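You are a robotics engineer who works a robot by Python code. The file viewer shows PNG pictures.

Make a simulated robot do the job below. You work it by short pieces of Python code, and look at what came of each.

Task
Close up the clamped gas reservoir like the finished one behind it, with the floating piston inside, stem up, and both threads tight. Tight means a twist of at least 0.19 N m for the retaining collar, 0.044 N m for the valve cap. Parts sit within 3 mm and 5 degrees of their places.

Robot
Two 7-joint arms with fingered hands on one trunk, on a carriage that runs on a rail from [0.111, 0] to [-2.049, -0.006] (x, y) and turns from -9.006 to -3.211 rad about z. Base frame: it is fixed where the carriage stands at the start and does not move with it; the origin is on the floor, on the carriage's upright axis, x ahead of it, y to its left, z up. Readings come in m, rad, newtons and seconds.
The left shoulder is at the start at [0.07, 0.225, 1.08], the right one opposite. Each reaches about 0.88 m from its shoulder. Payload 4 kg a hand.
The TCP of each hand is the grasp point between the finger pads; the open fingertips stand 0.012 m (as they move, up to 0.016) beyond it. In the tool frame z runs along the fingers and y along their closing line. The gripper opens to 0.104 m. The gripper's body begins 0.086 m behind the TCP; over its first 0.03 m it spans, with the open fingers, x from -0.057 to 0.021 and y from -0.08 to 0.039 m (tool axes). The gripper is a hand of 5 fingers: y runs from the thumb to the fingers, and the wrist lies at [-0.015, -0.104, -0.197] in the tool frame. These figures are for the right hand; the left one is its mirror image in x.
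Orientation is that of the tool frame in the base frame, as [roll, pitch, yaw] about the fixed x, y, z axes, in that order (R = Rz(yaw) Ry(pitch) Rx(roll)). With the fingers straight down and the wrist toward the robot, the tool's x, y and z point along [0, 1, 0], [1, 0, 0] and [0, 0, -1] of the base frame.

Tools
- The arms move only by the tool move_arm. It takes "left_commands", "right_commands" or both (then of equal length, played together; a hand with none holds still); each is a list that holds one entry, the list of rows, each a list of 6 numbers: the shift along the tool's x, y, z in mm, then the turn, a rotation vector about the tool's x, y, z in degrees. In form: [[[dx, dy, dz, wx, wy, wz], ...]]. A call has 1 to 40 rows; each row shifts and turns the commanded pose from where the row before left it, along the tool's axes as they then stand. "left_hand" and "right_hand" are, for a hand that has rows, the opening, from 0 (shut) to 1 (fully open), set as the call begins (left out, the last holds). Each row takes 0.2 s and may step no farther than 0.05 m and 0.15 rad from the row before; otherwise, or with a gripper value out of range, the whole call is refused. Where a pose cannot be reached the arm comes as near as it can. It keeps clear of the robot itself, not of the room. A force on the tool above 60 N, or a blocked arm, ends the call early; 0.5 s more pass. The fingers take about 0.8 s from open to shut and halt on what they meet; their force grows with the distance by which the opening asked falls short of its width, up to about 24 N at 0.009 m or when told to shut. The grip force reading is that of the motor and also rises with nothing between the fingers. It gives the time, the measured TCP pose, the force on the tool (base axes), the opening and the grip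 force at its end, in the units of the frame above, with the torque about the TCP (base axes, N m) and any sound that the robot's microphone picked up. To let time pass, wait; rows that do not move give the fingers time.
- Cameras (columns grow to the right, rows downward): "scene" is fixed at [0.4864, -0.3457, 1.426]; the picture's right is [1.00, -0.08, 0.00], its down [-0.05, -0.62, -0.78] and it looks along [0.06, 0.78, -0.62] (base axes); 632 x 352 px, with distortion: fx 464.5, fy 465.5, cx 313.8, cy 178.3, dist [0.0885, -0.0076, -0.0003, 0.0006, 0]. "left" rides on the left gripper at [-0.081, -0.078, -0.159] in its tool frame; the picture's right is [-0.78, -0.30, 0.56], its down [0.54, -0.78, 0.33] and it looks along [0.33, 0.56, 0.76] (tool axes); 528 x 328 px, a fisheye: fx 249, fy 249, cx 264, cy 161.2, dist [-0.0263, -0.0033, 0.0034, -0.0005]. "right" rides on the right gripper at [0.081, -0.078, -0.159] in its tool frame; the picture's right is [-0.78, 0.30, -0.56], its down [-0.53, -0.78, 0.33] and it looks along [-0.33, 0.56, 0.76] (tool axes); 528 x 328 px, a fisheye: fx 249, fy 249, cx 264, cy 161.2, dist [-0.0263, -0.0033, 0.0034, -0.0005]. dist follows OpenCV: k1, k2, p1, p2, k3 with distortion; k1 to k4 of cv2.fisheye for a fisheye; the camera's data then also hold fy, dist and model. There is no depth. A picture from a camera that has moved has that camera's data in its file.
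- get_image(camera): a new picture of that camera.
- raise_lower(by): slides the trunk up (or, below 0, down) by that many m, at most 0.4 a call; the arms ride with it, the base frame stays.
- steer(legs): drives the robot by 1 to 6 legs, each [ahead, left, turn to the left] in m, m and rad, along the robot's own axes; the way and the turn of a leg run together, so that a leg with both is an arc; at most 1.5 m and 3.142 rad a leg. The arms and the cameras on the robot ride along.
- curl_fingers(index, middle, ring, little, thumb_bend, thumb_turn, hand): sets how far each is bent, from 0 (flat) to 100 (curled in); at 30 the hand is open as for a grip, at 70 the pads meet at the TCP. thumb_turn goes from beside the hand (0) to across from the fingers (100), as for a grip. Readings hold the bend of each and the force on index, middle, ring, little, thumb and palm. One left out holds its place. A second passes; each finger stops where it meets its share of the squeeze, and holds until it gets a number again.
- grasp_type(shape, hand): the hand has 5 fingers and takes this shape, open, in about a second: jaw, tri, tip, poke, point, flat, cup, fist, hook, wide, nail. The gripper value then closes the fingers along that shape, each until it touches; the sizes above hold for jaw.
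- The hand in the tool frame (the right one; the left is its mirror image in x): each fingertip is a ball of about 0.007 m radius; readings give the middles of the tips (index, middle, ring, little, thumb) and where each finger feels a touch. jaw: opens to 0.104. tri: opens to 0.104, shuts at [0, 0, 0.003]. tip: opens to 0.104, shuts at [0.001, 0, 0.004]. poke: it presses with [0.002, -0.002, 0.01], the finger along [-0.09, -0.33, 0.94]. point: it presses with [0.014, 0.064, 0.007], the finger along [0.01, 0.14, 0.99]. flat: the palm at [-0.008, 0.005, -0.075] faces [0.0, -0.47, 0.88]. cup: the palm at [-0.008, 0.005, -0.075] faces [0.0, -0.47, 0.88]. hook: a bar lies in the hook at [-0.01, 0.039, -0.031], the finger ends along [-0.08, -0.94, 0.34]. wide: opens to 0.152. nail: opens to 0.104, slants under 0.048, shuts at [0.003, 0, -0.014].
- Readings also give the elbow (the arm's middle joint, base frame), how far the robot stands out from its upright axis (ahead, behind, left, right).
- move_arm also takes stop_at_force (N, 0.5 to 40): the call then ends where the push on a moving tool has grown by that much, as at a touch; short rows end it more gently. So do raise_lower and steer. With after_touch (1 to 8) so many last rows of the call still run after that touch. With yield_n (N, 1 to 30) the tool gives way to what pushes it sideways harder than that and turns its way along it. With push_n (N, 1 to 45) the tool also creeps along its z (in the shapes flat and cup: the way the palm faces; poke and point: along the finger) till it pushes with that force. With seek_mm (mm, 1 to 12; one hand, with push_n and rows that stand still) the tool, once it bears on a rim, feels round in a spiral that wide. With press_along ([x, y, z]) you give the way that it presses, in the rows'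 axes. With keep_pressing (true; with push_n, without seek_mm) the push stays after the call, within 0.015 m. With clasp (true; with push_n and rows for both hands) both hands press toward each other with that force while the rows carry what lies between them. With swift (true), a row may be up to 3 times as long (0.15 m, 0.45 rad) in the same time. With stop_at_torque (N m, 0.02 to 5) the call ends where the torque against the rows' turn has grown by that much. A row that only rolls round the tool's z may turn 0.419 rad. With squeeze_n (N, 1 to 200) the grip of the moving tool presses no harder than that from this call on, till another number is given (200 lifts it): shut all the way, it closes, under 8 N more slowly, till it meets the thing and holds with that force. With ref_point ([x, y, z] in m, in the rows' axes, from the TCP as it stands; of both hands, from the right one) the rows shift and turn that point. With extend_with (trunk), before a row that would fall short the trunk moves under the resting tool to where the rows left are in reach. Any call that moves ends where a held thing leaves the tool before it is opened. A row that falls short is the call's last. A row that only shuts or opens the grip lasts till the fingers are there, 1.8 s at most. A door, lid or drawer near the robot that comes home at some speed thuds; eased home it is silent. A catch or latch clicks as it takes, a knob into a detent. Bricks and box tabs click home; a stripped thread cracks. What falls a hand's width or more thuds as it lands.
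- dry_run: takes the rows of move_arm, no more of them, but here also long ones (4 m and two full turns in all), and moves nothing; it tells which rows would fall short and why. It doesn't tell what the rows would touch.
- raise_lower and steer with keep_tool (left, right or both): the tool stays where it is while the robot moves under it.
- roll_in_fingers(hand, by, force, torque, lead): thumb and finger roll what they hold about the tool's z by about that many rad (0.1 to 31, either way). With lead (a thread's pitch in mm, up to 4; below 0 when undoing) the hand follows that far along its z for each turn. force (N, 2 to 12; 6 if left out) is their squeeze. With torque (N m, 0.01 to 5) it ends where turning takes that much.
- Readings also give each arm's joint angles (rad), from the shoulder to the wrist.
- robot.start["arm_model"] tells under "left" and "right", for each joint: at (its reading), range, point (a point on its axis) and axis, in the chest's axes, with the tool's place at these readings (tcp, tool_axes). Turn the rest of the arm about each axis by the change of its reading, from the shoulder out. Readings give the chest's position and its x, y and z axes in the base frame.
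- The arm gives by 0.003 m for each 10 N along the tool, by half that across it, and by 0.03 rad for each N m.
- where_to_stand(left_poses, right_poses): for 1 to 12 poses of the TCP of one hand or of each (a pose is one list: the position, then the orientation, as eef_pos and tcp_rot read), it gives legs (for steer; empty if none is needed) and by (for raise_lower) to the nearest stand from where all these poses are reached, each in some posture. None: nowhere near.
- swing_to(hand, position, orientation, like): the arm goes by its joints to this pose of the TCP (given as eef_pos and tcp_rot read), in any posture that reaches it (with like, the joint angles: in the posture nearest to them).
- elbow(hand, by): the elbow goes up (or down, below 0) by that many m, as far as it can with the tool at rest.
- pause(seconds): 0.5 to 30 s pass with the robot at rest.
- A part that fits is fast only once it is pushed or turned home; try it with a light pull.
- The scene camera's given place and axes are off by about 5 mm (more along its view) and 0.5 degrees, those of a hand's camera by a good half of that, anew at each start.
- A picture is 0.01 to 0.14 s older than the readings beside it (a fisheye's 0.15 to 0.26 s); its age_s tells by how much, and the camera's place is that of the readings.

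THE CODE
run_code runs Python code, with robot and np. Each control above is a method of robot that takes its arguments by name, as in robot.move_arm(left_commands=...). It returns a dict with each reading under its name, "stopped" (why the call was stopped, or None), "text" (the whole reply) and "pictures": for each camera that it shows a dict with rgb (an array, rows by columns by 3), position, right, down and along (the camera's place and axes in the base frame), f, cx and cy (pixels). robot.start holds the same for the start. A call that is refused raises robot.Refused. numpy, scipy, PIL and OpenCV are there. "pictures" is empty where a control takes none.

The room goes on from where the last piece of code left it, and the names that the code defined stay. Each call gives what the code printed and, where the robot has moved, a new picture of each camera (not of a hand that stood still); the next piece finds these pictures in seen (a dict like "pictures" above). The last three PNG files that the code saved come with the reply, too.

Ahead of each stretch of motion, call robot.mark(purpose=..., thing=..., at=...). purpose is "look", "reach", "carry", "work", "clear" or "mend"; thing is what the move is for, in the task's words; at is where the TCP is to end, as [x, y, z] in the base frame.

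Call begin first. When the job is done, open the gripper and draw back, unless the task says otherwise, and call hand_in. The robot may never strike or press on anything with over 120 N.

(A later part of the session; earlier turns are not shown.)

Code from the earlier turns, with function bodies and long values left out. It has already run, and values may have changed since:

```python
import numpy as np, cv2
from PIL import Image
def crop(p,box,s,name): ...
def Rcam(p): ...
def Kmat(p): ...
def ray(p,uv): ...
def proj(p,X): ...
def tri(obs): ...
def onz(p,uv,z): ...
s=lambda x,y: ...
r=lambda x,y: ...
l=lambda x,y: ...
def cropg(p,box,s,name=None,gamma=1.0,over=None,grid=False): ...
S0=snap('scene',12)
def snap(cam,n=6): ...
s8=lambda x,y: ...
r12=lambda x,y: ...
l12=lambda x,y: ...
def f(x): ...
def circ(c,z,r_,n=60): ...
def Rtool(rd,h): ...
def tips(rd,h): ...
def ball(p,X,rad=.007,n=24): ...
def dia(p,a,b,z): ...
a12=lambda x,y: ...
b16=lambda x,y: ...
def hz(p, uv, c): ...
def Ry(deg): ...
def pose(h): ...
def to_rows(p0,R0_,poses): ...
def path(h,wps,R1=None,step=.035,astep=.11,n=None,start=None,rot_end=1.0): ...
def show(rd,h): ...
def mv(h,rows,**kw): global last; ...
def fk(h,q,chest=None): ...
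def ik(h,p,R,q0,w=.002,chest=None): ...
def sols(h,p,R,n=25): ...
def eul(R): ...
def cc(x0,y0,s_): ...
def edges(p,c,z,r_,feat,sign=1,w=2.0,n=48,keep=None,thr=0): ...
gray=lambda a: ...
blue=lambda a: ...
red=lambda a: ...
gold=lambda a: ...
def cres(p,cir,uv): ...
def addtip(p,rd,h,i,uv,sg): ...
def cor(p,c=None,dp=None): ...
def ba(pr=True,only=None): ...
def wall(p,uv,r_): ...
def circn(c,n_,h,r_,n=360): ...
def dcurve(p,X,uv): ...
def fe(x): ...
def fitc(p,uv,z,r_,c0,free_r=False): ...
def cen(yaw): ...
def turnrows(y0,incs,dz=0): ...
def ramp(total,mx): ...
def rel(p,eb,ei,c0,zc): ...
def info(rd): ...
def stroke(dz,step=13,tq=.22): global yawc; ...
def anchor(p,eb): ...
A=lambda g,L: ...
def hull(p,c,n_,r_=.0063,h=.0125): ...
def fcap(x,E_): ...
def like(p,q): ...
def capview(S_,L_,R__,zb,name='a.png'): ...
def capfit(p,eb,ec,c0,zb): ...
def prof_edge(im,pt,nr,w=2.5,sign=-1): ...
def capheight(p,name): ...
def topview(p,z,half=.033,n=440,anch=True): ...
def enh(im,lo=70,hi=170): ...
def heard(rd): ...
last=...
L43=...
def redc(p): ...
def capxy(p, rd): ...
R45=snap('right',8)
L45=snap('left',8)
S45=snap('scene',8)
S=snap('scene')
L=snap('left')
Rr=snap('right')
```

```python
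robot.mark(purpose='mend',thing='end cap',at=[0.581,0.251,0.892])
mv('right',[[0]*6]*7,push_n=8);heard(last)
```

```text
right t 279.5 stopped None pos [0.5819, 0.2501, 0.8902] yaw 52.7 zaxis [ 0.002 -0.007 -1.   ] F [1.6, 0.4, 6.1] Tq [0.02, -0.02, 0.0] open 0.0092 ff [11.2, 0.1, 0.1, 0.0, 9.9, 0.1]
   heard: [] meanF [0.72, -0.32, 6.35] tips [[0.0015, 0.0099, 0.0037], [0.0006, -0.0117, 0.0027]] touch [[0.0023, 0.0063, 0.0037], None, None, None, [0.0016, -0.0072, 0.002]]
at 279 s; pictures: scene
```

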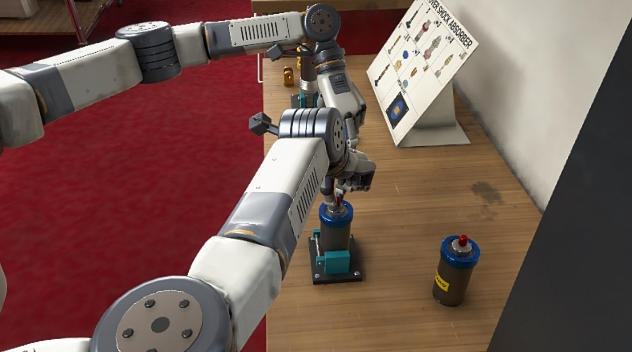

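```python
print(last['text'])
S2=snap('scene');L2=snap('left');R2=snap('right')
capview(S2,L2,R2,.884)
Image.fromarray(np.vstack([np.hstack([cropg(L,(244,16,324,96),9,None,0.8),cropg(Rr,(200,160,280,240),9,None,0.8)]),np.hstack([cropg(L2,(244,16,324,96),9,None,0.8),cropg(R2,(200,160,280,240),9,None,0.8)])])).save('b.png')
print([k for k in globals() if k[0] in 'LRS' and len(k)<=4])
```

```text
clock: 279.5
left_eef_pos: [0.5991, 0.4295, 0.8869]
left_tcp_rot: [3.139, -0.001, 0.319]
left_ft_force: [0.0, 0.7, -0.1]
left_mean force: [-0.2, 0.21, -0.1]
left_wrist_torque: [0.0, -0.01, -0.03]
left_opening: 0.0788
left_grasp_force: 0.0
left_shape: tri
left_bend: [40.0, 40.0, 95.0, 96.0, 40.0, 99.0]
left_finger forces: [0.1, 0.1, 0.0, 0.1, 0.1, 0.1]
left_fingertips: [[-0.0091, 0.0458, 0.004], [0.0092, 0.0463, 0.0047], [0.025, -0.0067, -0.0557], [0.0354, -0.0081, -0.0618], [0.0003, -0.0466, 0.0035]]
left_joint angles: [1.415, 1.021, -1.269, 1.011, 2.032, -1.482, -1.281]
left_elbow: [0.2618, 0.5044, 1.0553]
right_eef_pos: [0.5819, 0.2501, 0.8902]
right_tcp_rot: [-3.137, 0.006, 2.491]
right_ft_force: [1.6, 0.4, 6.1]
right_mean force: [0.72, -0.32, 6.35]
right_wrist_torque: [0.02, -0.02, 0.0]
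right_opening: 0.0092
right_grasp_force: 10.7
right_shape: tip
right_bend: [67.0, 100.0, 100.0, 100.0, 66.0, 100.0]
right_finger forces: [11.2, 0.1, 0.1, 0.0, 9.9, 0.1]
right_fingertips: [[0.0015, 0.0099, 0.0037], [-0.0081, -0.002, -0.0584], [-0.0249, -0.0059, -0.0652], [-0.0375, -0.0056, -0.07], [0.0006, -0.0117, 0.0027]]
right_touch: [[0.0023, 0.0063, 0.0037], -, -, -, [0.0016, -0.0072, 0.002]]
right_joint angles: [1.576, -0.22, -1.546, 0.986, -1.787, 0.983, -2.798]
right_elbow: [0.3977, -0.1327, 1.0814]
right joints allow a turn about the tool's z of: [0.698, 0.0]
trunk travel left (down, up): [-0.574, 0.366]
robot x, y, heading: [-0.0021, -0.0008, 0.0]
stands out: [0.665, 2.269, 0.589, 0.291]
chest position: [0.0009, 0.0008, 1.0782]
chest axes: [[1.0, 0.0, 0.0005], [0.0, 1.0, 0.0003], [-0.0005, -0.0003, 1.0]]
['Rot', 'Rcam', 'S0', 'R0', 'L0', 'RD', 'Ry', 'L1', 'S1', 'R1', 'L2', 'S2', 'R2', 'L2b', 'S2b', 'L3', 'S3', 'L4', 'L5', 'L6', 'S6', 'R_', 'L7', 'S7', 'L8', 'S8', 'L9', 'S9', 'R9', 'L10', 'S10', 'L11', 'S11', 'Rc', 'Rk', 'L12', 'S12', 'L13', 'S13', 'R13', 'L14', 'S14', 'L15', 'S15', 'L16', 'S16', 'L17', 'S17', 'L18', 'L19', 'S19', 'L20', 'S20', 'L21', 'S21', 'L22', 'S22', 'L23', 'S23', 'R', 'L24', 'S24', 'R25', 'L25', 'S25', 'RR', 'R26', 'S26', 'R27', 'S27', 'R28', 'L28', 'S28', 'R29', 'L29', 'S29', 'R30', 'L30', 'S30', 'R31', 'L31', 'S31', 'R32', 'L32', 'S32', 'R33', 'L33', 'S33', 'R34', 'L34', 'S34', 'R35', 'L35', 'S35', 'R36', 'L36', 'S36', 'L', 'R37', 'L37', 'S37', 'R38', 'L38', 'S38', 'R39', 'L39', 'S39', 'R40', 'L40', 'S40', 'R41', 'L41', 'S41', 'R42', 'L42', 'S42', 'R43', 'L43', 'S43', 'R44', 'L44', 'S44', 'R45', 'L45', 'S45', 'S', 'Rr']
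at 279 s; pictures: a.png, b.png
```

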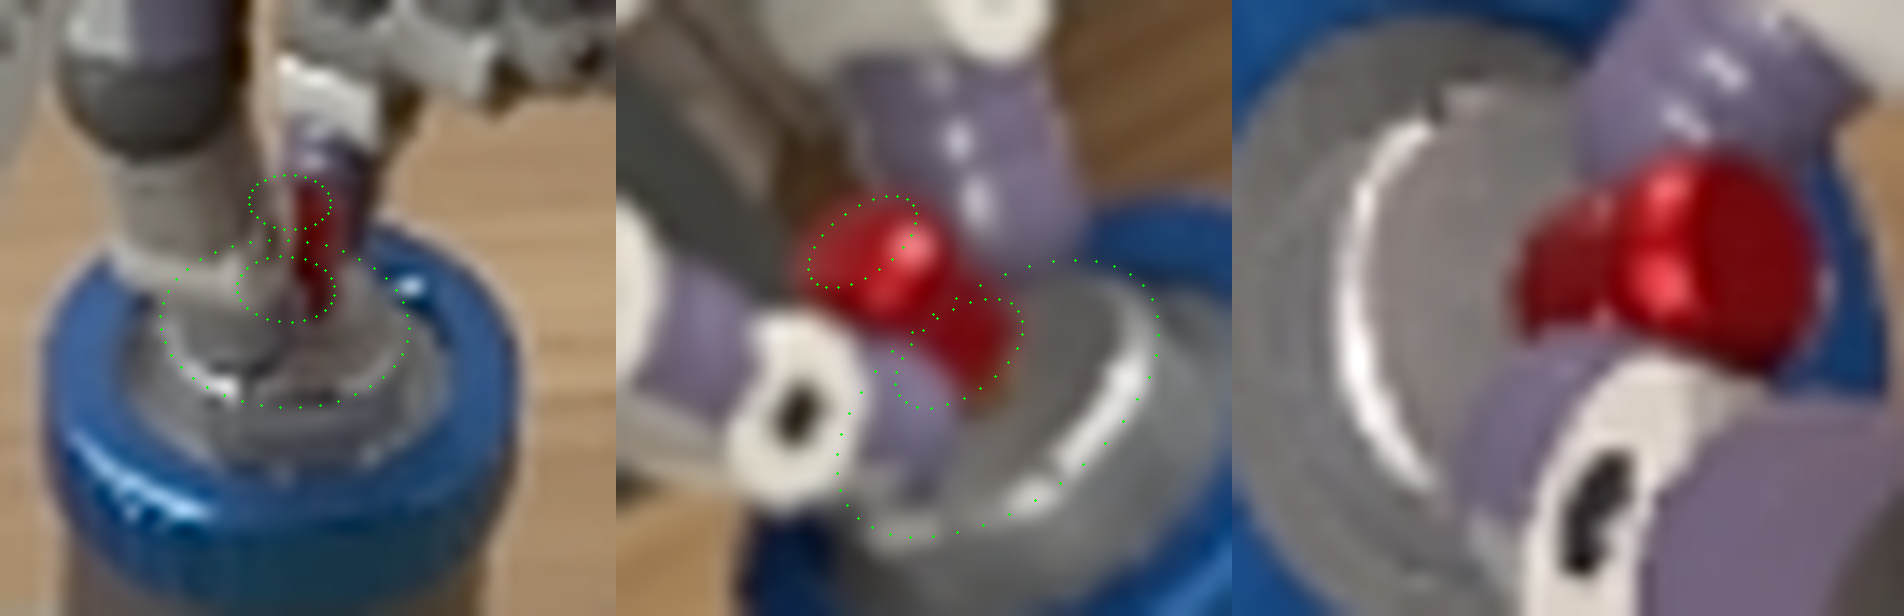

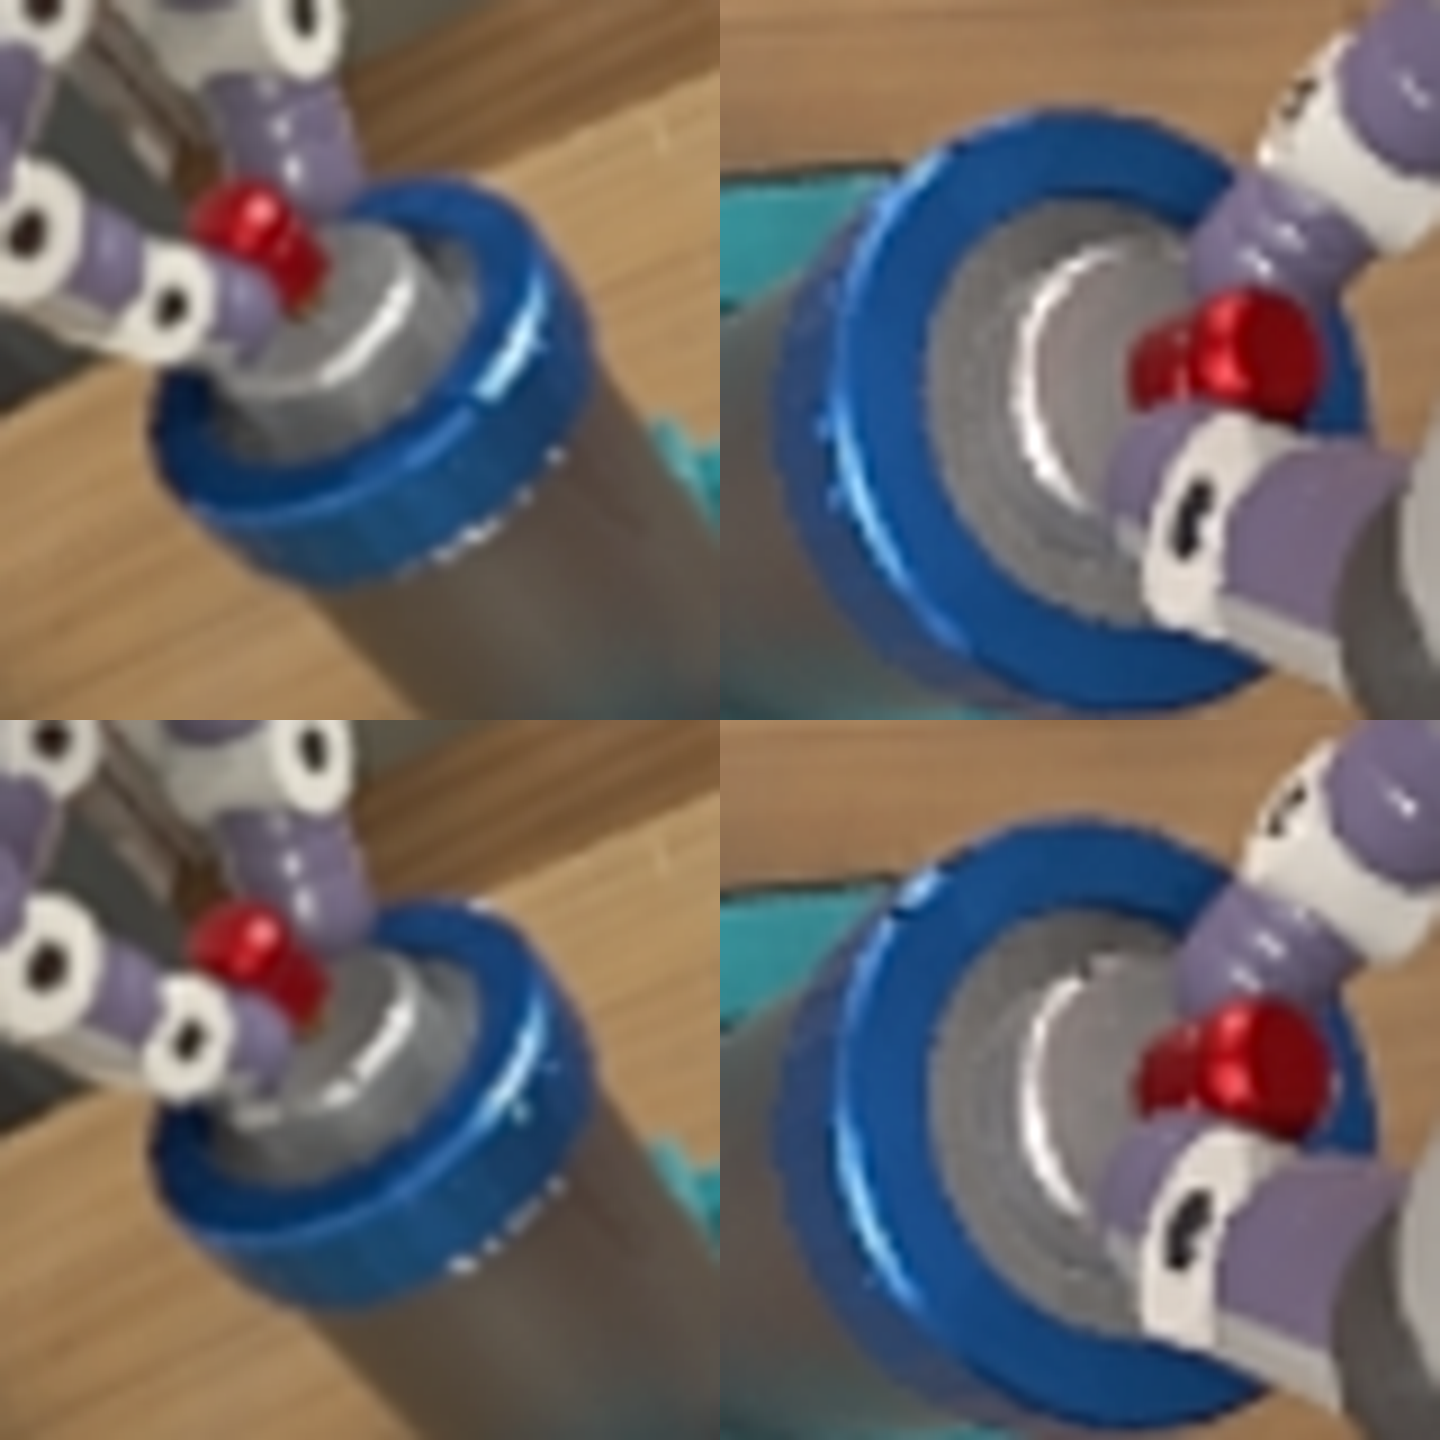

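```python
Ls=[(k,globals()['L%d'%k]) for k in range(36,46)]+[('now',L2)]
for k,p in Ls: print(k,np.round(p['position'],4))
tiles=[]
for k,p in Ls+[('prev',L)]:
    im=cropg(p,(256,28,308,80),9,None,0.8).copy();cv2.putText(im,str(k),(5,25),0,.9,(255,255,0),2);tiles.append(im)
Image.fromarray(np.vstack([np.hstack(tiles[i:i+4]) for i in (0,4,8)])).save('a.png')
```

```text
36 [0.4982 0.4803 1.0447]
37 [0.4977 0.48   1.045 ]
38 [0.4983 0.4803 1.0447]
39 [0.4984 0.4804 1.0445]
40 [0.4982 0.4805 1.0446]
41 [0.4972 0.4814 1.0451]
42 [0.4984 0.4802 1.0444]
43 [0.4984 0.4804 1.0443]
44 [0.4984 0.4803 1.0444]
45 [0.498  0.4801 1.0446]
now [0.4979 0.48   1.0448]
at 279 s; pictures: a.png
```

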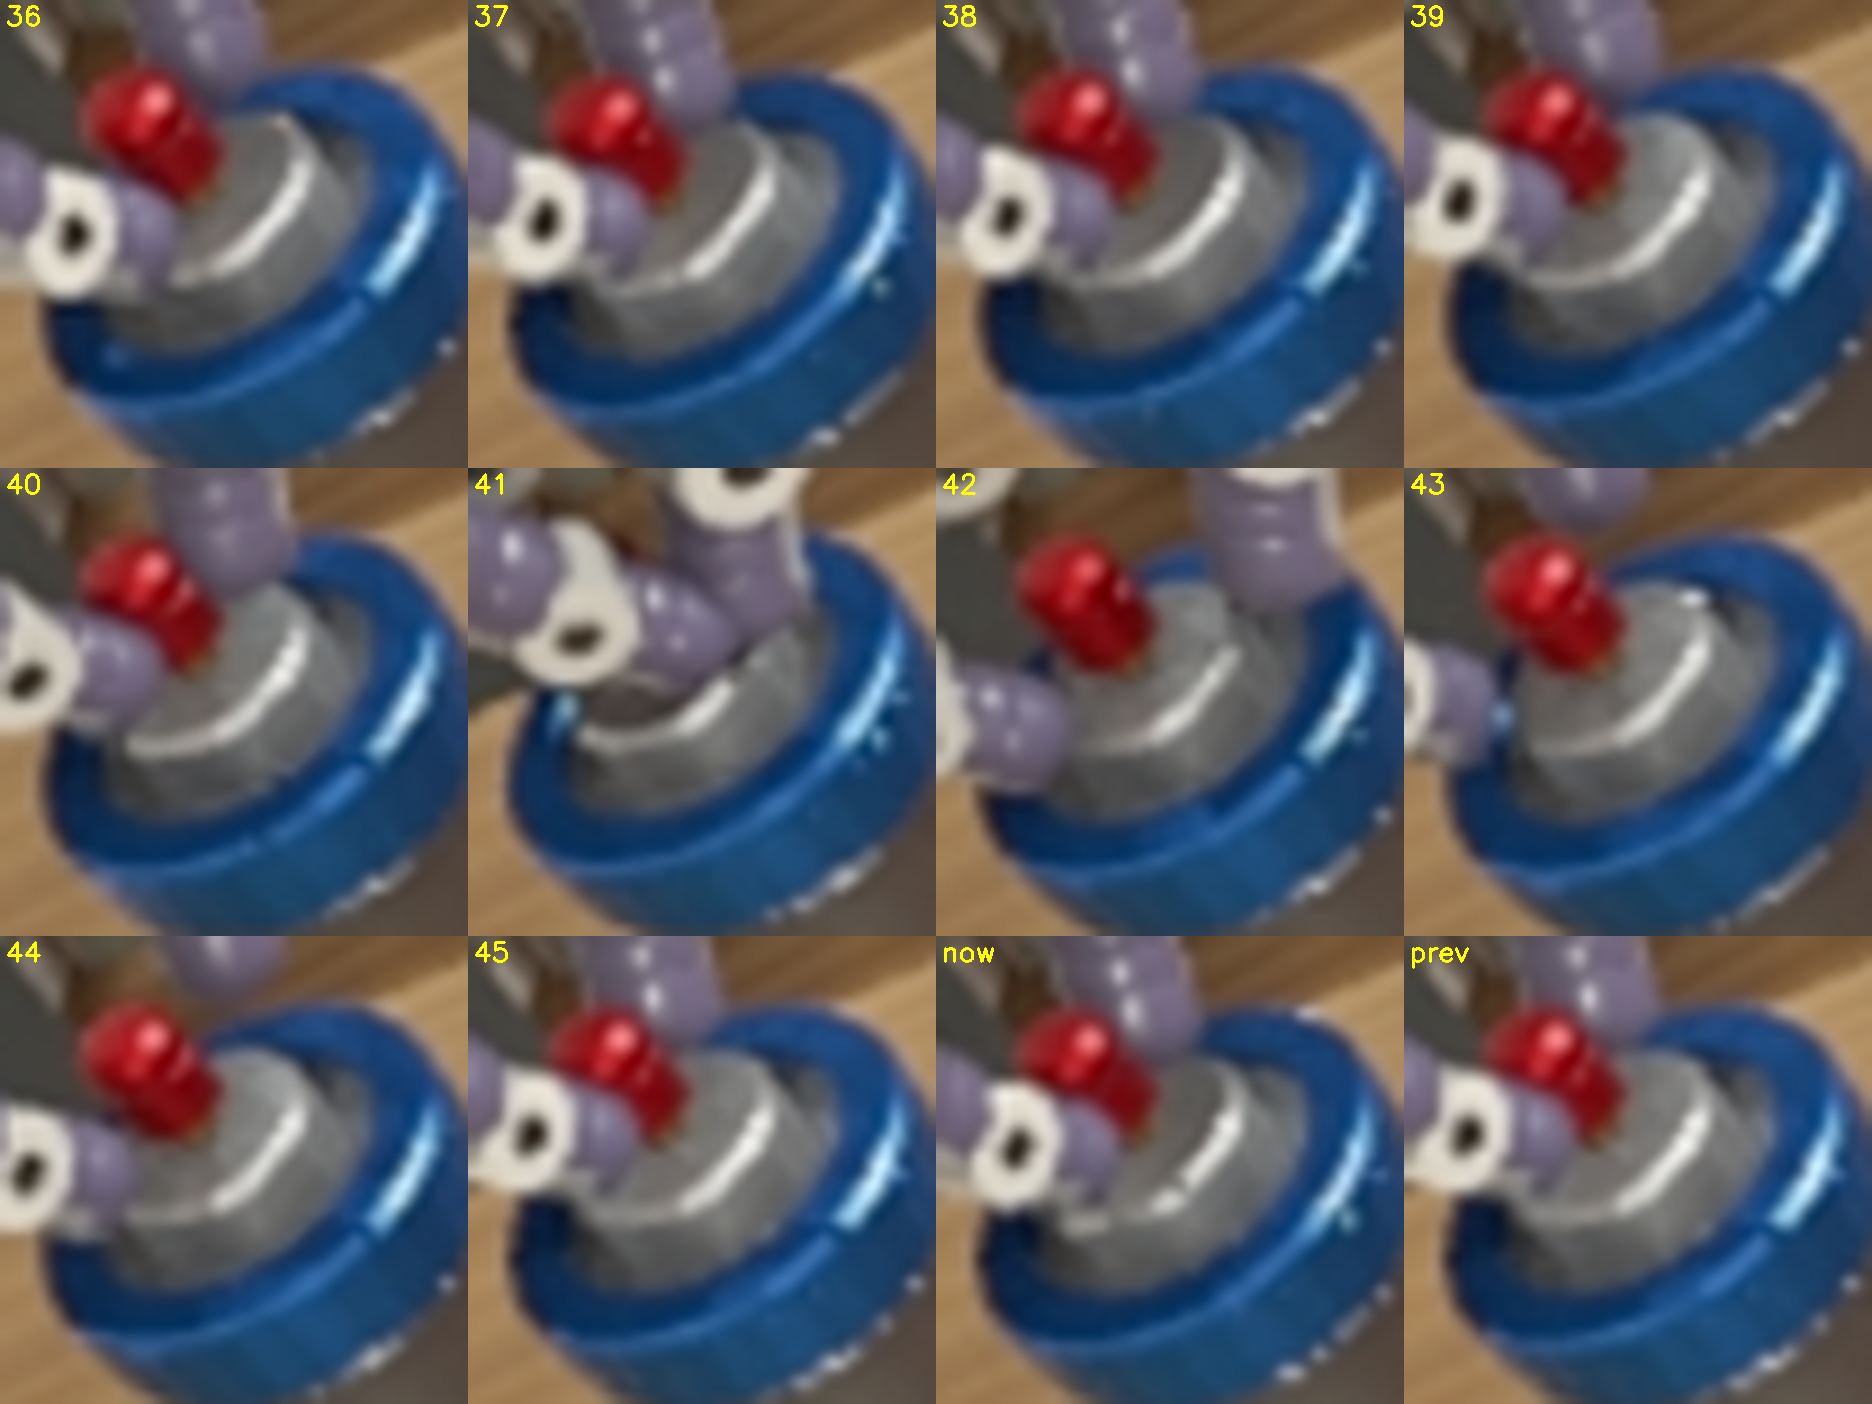

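```python
robot.mark(purpose='mend',thing='end cap',at=[0.581,0.251,0.888])
mv('right',[[0]*6]*6,push_n=11,squeeze_n=7);heard(last)
```

```text
right t 280.8 stopped None pos [0.5808, 0.2519, 0.8894] yaw 53.0 zaxis [ 0.005 -0.003 -1.   ] F [1.5, 0.7, 10.6] Tq [0.09, -0.04, 0.04] open 0.0099 ff [14.3, 0.0, 0.0, 0.0, 7.0, 0.1]
   heard: ['heard: snap'] meanF [1.37, 0.76, 9.39] tips [[0.0006, 0.0101, 0.0039], [0.0006, -0.0117, 0.0027]] touch [[0.0024, 0.009, 0.0068], None, None, None, [0.0006, -0.0071, 0.0021]]
at 281 s; pictures: scene
```

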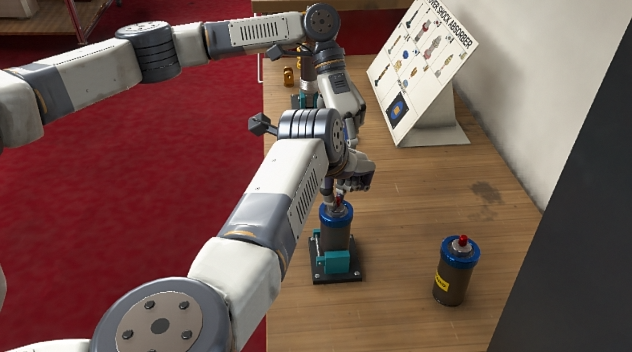

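```python
rs=[(k,v) for k,v in list(globals().items()) if isinstance(v,dict) and 'right_wrist_torque' in v and 'clock' in v]
rs.sort(key=lambda kv:kv[1]['clock'])
for k,v in rs:
    if v['clock']>190:
        print(k,v['clock'],v.get('stopped'),np.round(v['right_eef_pos'],4),'yaw %.1f'%(np.degrees(v['right_tcp_rot'][2])-90),'F',v['right_ft_force'],'T',v['right_wrist_torque'],v['right_finger forces'],v['right_touch'],[l for l in v['text'].split('\n') if 'heard' in l or 'roll' in l])
print(last['text'])
```

```text
rd32 199.8 the wrist has no room to roll [0.581  0.2513 0.8922] yaw 30.1 F [0.3, -0.4, 0.1] T [0.0, -0.05, 0.0] [9.3, 0.1, 0.0, 0.0, 8.7, 0.0] [[0.0014, 0.0055, 0.0042], None, None, None, [0.0002, -0.0071, 0.0013]] ['fingers rolled: 7.121', 'stopped: the wrist has no room to roll']
rd33 204.9 None [0.581  0.2528 0.8937] yaw 7.6 F [1.6, 5.9, 0.4] T [0.02, -0.03, 0.02] [14.2, 0.1, 0.0, 0.0, 9.6, 0.1] [[0.0, 0.0048, 0.0037], None, None, None, [0.0017, -0.006, 0.003]] ['heard: pop']
Traceback (most recent call last):
  File "code90", line 5, in <module>
    print(k,v['clock'],v.get('stopped'),np.round(v['right_eef_pos'],4),'yaw %.1f'%(np.degrees(v['right_tcp_rot'][2])-90),'F',v['right_ft_force'],'T',v['right_wrist_torque'],v['right_finger forces'],v['right_touch'],[l for l in v['text'].split('\n') if 'heard' in l or 'roll' in l])
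                                                                                                                                                                                                      ~^^^^^^^^^^^^^^^
KeyError: 'right_touch'
at 281 s; pictures: none, as the robot has not moved
```

```python
for k,v in rs:
    if v['clock']>170:
        print(k,v['clock'],v.get('stopped'),np.round(v['right_eef_pos'],4),'yaw %.1f'%(np.degrees(v['right_tcp_rot'][2])-90),'F',v['right_ft_force'],'T',v['right_wrist_torque'],v['right_finger forces'],v.get('right_touch'),[l for l in v['text'].split('\n') if 'heard' in l or 'roll' in l])
```

```text
rd31 173.3 None [0.5802 0.2505 0.8954] yaw 29.8 F [-0.5, 0.1, 0.5] T [-0.02, -0.01, 0.01] [0.0, 0.1, 0.0, 0.0, 0.1, 0.0] None ['fingers rolled: 12.514']
rd32 199.8 the wrist has no room to roll [0.581  0.2513 0.8922] yaw 30.1 F [0.3, -0.4, 0.1] T [0.0, -0.05, 0.0] [9.3, 0.1, 0.0, 0.0, 8.7, 0.0] [[0.0014, 0.0055, 0.0042], None, None, None, [0.0002, -0.0071, 0.0013]] ['fingers rolled: 7.121', 'stopped: the wrist has no room to roll']
rd33 204.9 None [0.581  0.2528 0.8937] yaw 7.6 F [1.6, 5.9, 0.4] T [0.02, -0.03, 0.02] [14.2, 0.1, 0.0, 0.0, 9.6, 0.1] [[0.0, 0.0048, 0.0037], None, None, None, [0.0017, -0.006, 0.003]] ['heard: pop']
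rd34 208.5 None [0.5796 0.2502 0.8941] yaw 53.4 F [0.1, 1.1, 0.3] T [0.08, -0.01, -0.04] [0.0, 0.0, 0.0, 0.0, 0.0, 0.0] None []
rd35 216.1 None [0.5798 0.2517 0.8915] yaw 53.6 F [0.2, 0.4, -0.4] T [0.0, -0.03, -0.01] [0.1, 0.0, 0.1, 0.0, 0.1, 0.0] None ['fingers rolled: 3.403']
rd36 235.0 None [0.5805 0.2508 0.8904] yaw 53.6 F [0.2, 0.1, 0.2] T [-0.01, 0.04, -0.02] [0.0, 0.0, 0.0, 0.1, 0.0, 0.0] None ['fingers rolled: 8.988']
rd37 237.5 None [0.5813 0.2509 0.8913] yaw 53.7 F [-0.3, -1.1, 5.4] T [0.05, -0.04, -0.02] [10.4, 0.0, 0.0, 0.0, 7.7, 0.0] [[0.0022, 0.0089, 0.0062], None, None, None, [0.0004, -0.0052, 0.0025]] ['heard: snap']
rd38 252.1 the wrist has no room to roll [0.5816 0.2487 0.8907] yaw 53.6 F [0.0, 0.1, -0.3] T [0.02, -0.02, -0.04] [8.4, 0.0, 0.0, 0.0, 7.6, 0.1] [[0.0015, 0.0084, 0.0048], None, None, None, [0.0007, -0.0055, 0.0017]] ['fingers rolled: 0.995', 'stopped: the wrist has no room to roll']
rd39 254.8 None [0.5811 0.2513 0.8929] yaw 53.6 F [0.0, 0.8, 0.6] T [0.02, 0.02, -0.01] [7.2, 0.0, 0.0, 0.1, 6.5, 0.1] [[0.0018, 0.006, 0.004], None, None, None, [0.0007, -0.0067, 0.0025]] []
rd40 258.8 stopped in row 13 (right hand): the torque grew by the amount asked; the commanded pose is now the measured one [0.579  0.2519 0.892 ] yaw 33.9 F [1.2, 0.8, 0.9] T [0.03, -0.05, 0.02] [12.3, 0.1, 0.0, 0.1, 9.5, 0.0] [[-0.0005, 0.0059, 0.0041], None, None, None, [-0.0002, -0.0073, 0.0025]] []
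rd41 266.1 None [0.5791 0.256  0.8898] yaw 14.9 F [0.5, 9.9, 2.5] T [0.01, -0.05, 0.01] [13.3, 0.0, 0.0, 0.1, 8.5, 0.0] [[-0.0014, 0.005, 0.0036], None, None, None, [-0.0015, -0.0054, 0.0024]] ['heard: pop']
rd42 271.6 None [0.5758 0.2579 0.8878] yaw 14.9 F [0.2, -0.1, -0.5] T [0.01, 0.02, 0.0] [0.1, 0.0, 0.0, 0.1, 0.0, 0.1] None []
rd43 273.9 None [0.5857 0.246  0.8931] yaw 53.0 F [0.1, -0.4, 0.1] T [-0.01, 0.0, 0.0] [0.1, 0.0, 0.0, 0.1, 0.1, 0.0] None []
rd44 275.0 None [0.5806 0.2498 0.8931] yaw 53.0 F [0.5, -0.7, -0.6] T [0.03, 0.0, 0.0] [0.0, 0.0, 0.0, 0.0, 0.0, 0.0] None []
rd45 277.7 None [0.581  0.251  0.8935] yaw 52.8 F [1.0, 0.6, 5.3] T [0.02, 0.0, -0.03] [10.5, 0.0, 0.0, 0.1, 10.3, 0.0] [[0.0003, 0.0057, 0.0031], None, None, None, [0.0004, -0.0068, 0.0018]] []
last 280.8 None [0.5808 0.2519 0.8894] yaw 53.0 F [1.5, 0.7, 10.6] T [0.09, -0.04, 0.04] [14.3, 0.0, 0.0, 0.0, 7.0, 0.1] [[0.0024, 0.009, 0.0068], None, None, None, [0.0006, -0.0071, 0.0021]] ['heard: snap']
at 281 s; pictures: none, as the robot has not moved
```

```python
robot.mark(purpose='mend',thing='valve cap',at=[0.581,0.251,0.894])
mv('right',[[0,0,-1.5,0,0,0],[0,0,-3,0,0,0],[0,0,-3,0,0,0]],right_hand=0.18);heard(last)
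rd46=last;R46=snap('right');L46=snap('left');S46=snap('scene')
print(capxy(R46,rd46));capview(S46,L46,R46,.884)
```

```text
right t 281.9 stopped None pos [0.5818, 0.2501, 0.8905] yaw 53.1 zaxis [-0.002 -0.006 -1.   ] F [0.1, -1.1, -0.2] Tq [0.04, 0.03, -0.02] open 0.0188 ff [0.0, 0.0, 0.1, 0.0, 0.0, 0.0]
   heard: [] meanF None tips [[0.0001, 0.0162, 0.0038], [0.0009, -0.0171, 0.003]] touch None
[0.10687983 0.21531451]
at 282 s; pictures: scene, right, a.png
```

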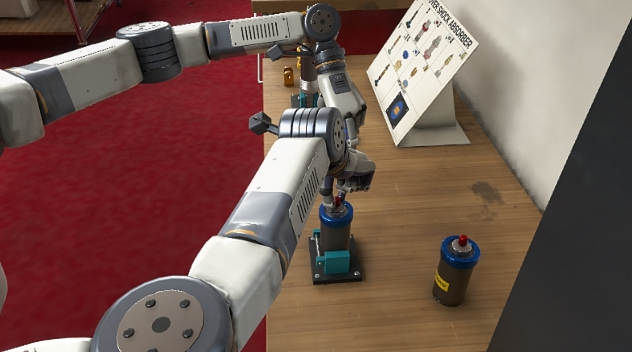

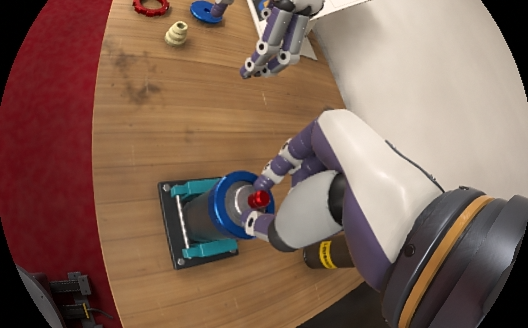

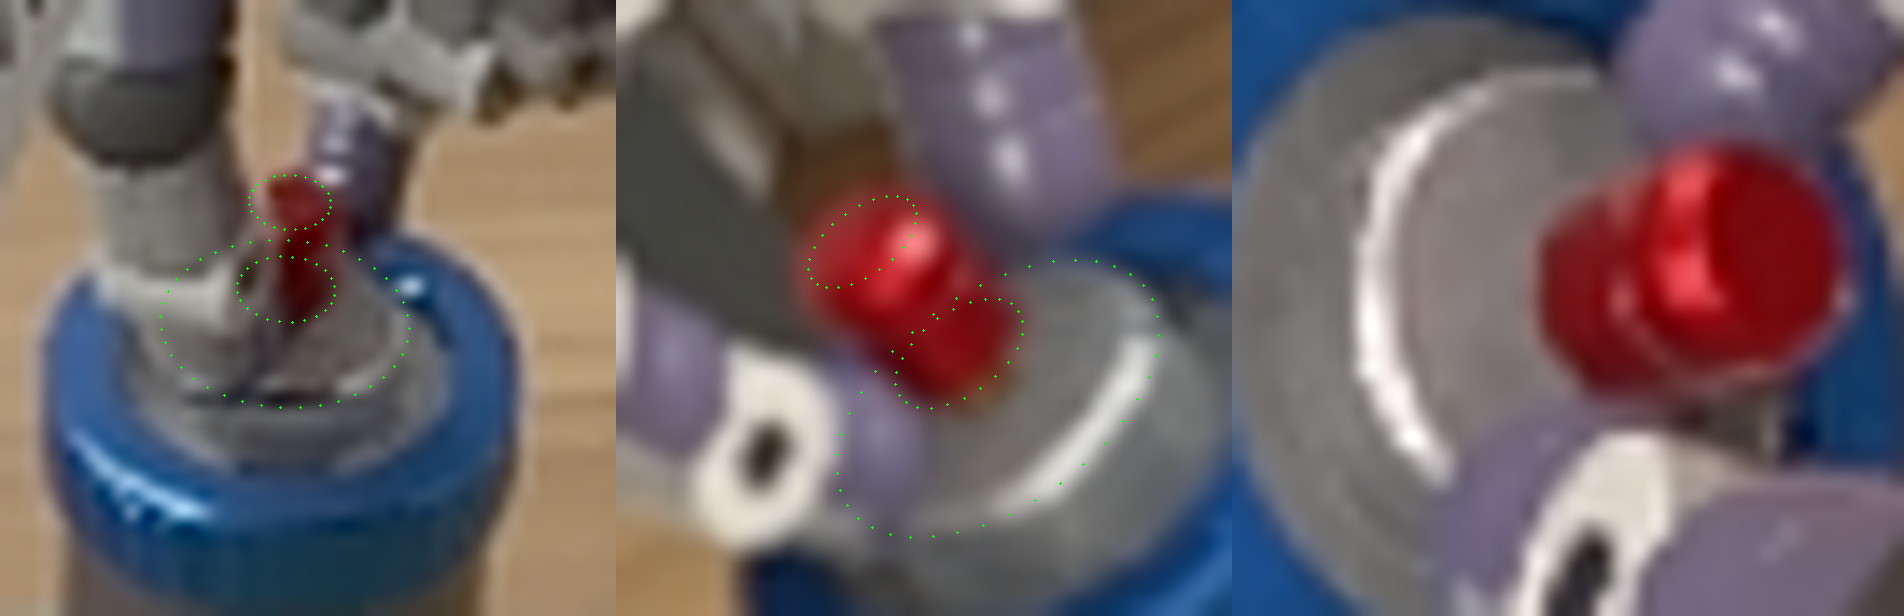

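```python
mv('right',[[0,0,-3.6,0,0,0]])
rd47=last;R47=snap('right');print(capxy(R47,rd47))
if last['right_eef_pos'][2]>.8928 and np.abs(capxy(R47,rd47)[0])<1.0:
    robot.mark(purpose='work',thing='valve cap',at=[0.581,0.251,0.893])
    mv('right',[[0]*6]*3+[[0,0,0,0,0,2.0]]*12,right_hand=0.0,squeeze_n=12,push_n=2,stop_at_torque=0.06,ref_point=[.0004,-.0003,0]);heard(last)
    rd48=last
```

```text
right t 282.7 stopped None pos [0.5799, 0.2518, 0.8949] yaw 53.1 zaxis [-0.002 -0.006 -1.   ] F [0.2, -0.1, 0.2] Tq [0.0, -0.01, 0.0] open 0.0191 ff [0.0, 0.0, 0.0, 0.0, 0.0, 0.0]
[0.25666399 0.94084941]
right t 287.9 stopped None pos [0.5819, 0.2515, 0.8933] yaw 29.2 zaxis [ 0.004 -0.004 -1.   ] F [1.9, -0.4, 0.5] Tq [0.03, -0.03, 0.06] open 0.0086 ff [12.7, 0.0, 0.1, 0.0, 11.8, 0.0]
   heard: [] meanF None tips [[0.0003, 0.0096, 0.0045], [-0.0009, -0.0112, 0.0014]] touch [[0.0008, 0.0061, 0.0036], None, None, None, [0.0, -0.0069, 0.0019]]
at 288 s; pictures: scene, right
```

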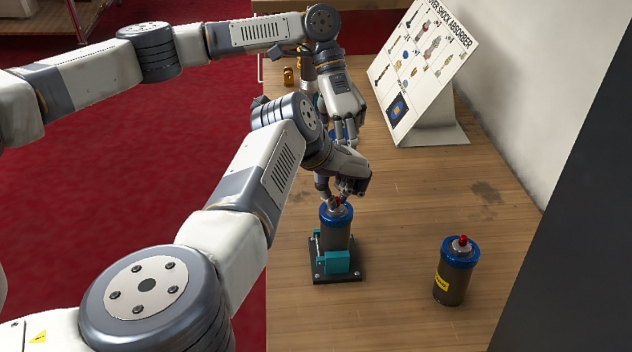

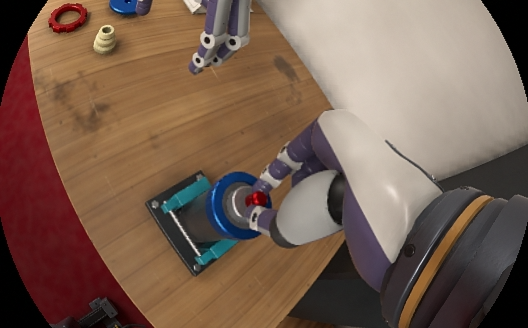

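```python
tz=[]
for i in range(5):
    last=robot.pause(seconds=0.5);tz.append(last['right_wrist_torque'][2])
    print(last['clock'],last['right_eef_pos'],last['right_wrist_torque'],last['right_mean force'],last['right_finger forces'],last.get('right_touch'),[l for l in last['text'].split('\n') if 'heard' in l])
    if np.hypot(*last['right_mean force'][:2])>3.5: break
print(np.mean(tz))
```

```text
288.4 [0.582, 0.2516, 0.8932] [0.07, -0.02, 0.05] [1.84, 0.17, 0.38] [12.5, 0.1, 0.0, 0.1, 11.9, 0.0] [[0.0012, 0.006, 0.0047], None, None, None, [0.0002, -0.0067, 0.0018]] []
288.9 [0.5822, 0.2511, 0.8934] [-0.03, 0.01, 0.06] [1.32, -0.86, 0.53] [11.6, 0.1, 0.1, 0.1, 11.5, 0.1] [[0.0018, 0.0057, 0.0042], None, None, None, [0.0006, -0.0067, 0.0022]] []
289.4 [0.5822, 0.2515, 0.8934] [-0.02, -0.02, 0.04] [1.77, -0.33, 0.79] [7.7, 0.1, 0.0, 0.1, 6.4, 0.0] [[0.0011, 0.0062, 0.004], None, None, None, [0.0005, -0.0061, 0.0022]] []
289.9 [0.5821, 0.2514, 0.8933] [-0.02, -0.05, 0.05] [1.78, -0.43, 0.4] [8.4, 0.0, 0.0, 0.0, 7.7, 0.1] [[0.0015, 0.0057, 0.0037], None, None, None, [0.0008, -0.0074, 0.0019]] []
290.5 [0.5822, 0.2515, 0.8934] [-0.01, -0.05, 0.04] [1.49, -0.89, 0.56] [10.0, 0.0, 0.0, 0.1, 9.3, 0.2] [[0.0006, 0.0054, 0.0039], None, None, None, [0.0005, -0.0069, 0.0021]] []
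0.048
at 290 s; pictures: scene
```

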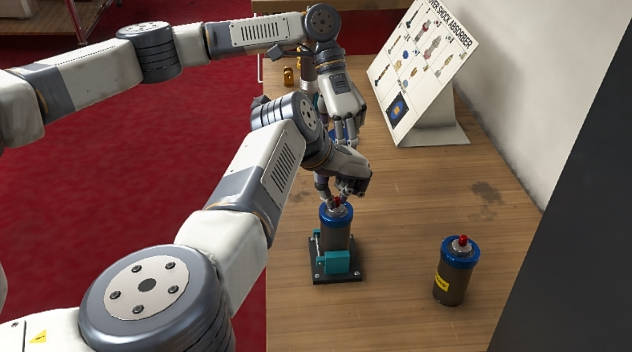

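```python
robot.mark(purpose='work',thing='valve cap',at=[0.582,0.251,0.893])
mv('right',[[0]*6]+[[0,0,0,0,0,1.6]]*5,squeeze_n=14,stop_at_torque=0.025,ref_point=[.0006,-.0003,0]);heard(last)
rd49=last
```

```text
right t 292.3 stopped None pos [0.5829, 0.2509, 0.8916] yaw 21.2 zaxis [ 0.005 -0.003 -1.   ] F [2.0, 0.9, 1.6] Tq [0.03, -0.05, 0.07] open 0.006 ff [14.5, 0.0, 0.0, 0.1, 12.7, 0.0]
   heard: [] meanF None tips [[0.0021, 0.0094, 0.0051], [-0.0001, -0.0117, 0.0018]] touch [[0.0006, 0.0057, 0.005], None, None, None, [0.0007, -0.007, 0.0015]]
at 292 s; pictures: scene, right
```

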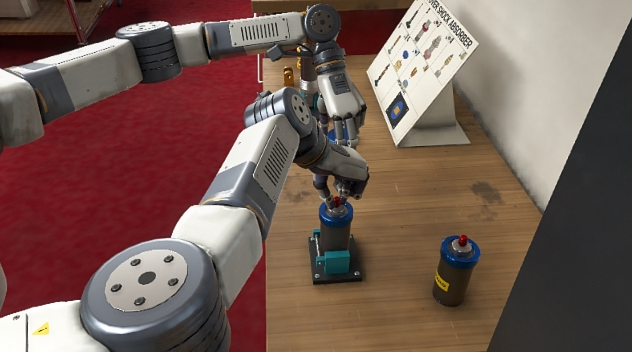

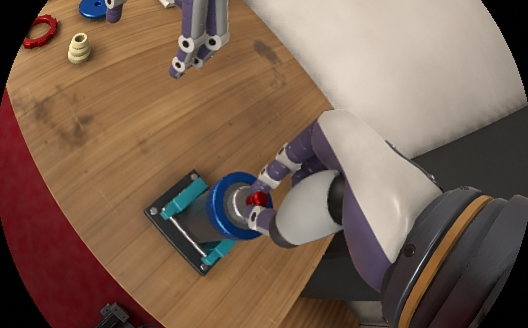

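```python
robot.mark(purpose='clear',thing='valve cap',at=[0.52,0.10,0.99])
p0,Ra=pose('right')
rows=[[0]*6]+path('right',[[p0[0],p0[1]-.001,0.925],[0.565,0.205,0.97],[0.52,0.10,0.99]],step=.03)
print(np.round(rows,1))
mv('right',rows,right_hand=1.0);heard(last)
S50=snap('scene');L50=snap('left');R50=snap('right')
Image.fromarray(cropg(S50,(290,170,510,320),7,None,0.8)).save('a.png')
Image.fromarray(cropg(L50,(160,10,380,160),7,None,0.8)).save('b.png')
```

```text
[[  0.    0.    0.    0.    0.    0. ]
 [ -0.3  -0.  -16.8   0.    0.    0. ]
 [ -1.   -0.3 -18.7   0.    0.    0. ]
 [ -8.2  -7.2 -18.6   0.    0.    0. ]
 [-14.3 -13.3 -15.5   0.    0.    0. ]
 [-17.9 -16.8 -11.    0.    0.    0. ]
 [-18.7 -17.9  -7.5   0.    0.    0. ]
 [-17.6 -17.1  -5.2   0.    0.    0. ]
 [-15.4 -15.2  -3.    0.    0.    0. ]
 [-13.3 -13.1  -1.4   0.    0.    0. ]
 [-11.9 -11.8  -0.4   0.    0.    0. ]]
right t 296.3 stopped None pos [0.5191, 0.1008, 0.9907] yaw 21.0 zaxis [ 0.002 -0.006 -1.   ] F [0.8, 0.4, -1.3] Tq [0.0, 0.0, 0.0] open 0.1042 ff [0.1, 0.1, 0.0, 0.0, 0.0, 0.1]
   heard: [] meanF None tips [[0.0003, 0.0573, 0.0023], [0.0004, -0.0593, 0.0015]] touch None
at 296 s; pictures: scene, right, a.png, b.png
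```

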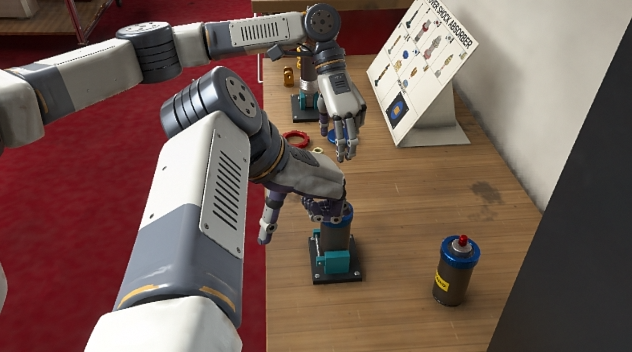

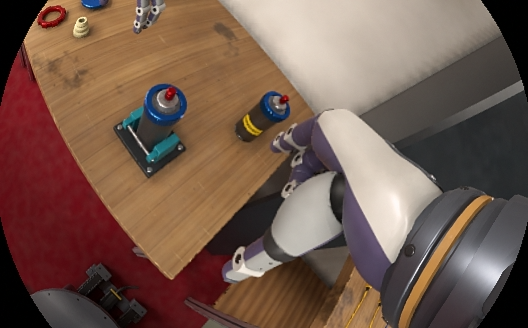

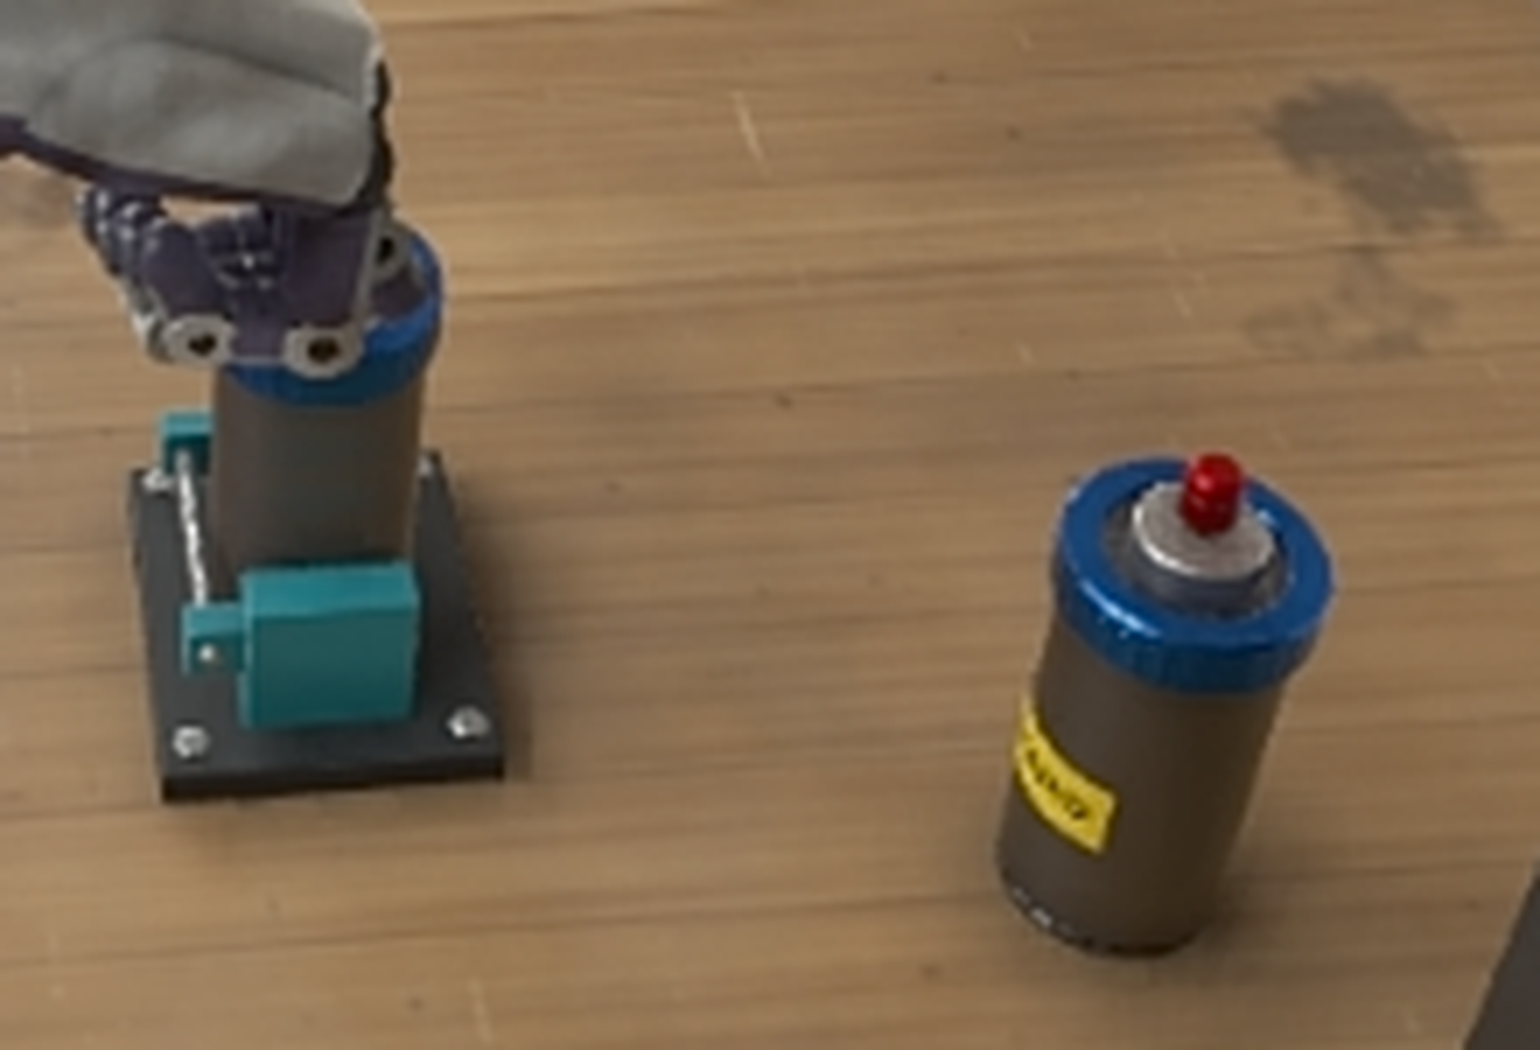

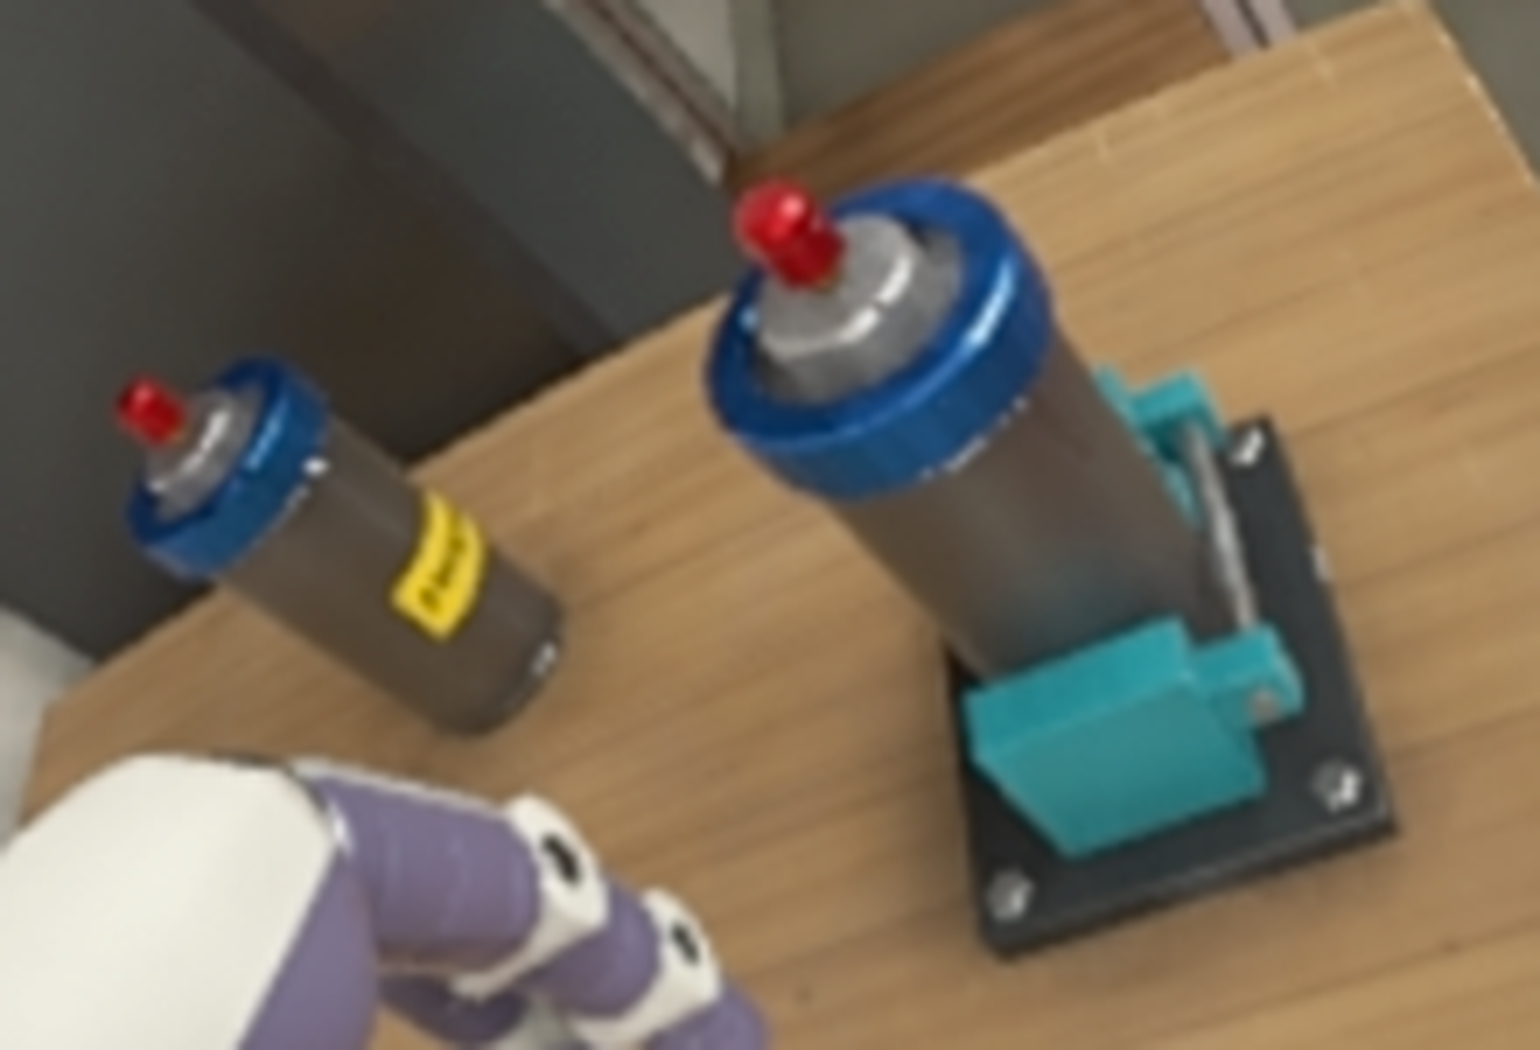

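```python
for n_,p in [('L43',L43),('L50',L50)]:
    try: capheight(p,n_)
    except Exception as e: print(e)
Image.fromarray(cropg(R50,(130,65,310,165),9,None,0.8)).save('a.png')
s0=robot.start['pictures']['scene']['rgb'] if 'scene' in robot.start.get('pictures',{}) else S0['rgb']
Image.fromarray(np.hstack([s0[:,250:520],S50['rgb'][:,250:520]])).resize((1620,1056),Image.LANCZOS).save('b.png')
```

```text
L43 top-hole 45.00 mm  bottom-hole 23.33 mm px/mm 0.75
L50 top-hole 44.86 mm  bottom-hole 23.03 mm px/mm 0.75
at 296 s; pictures: a.png, b.png
```

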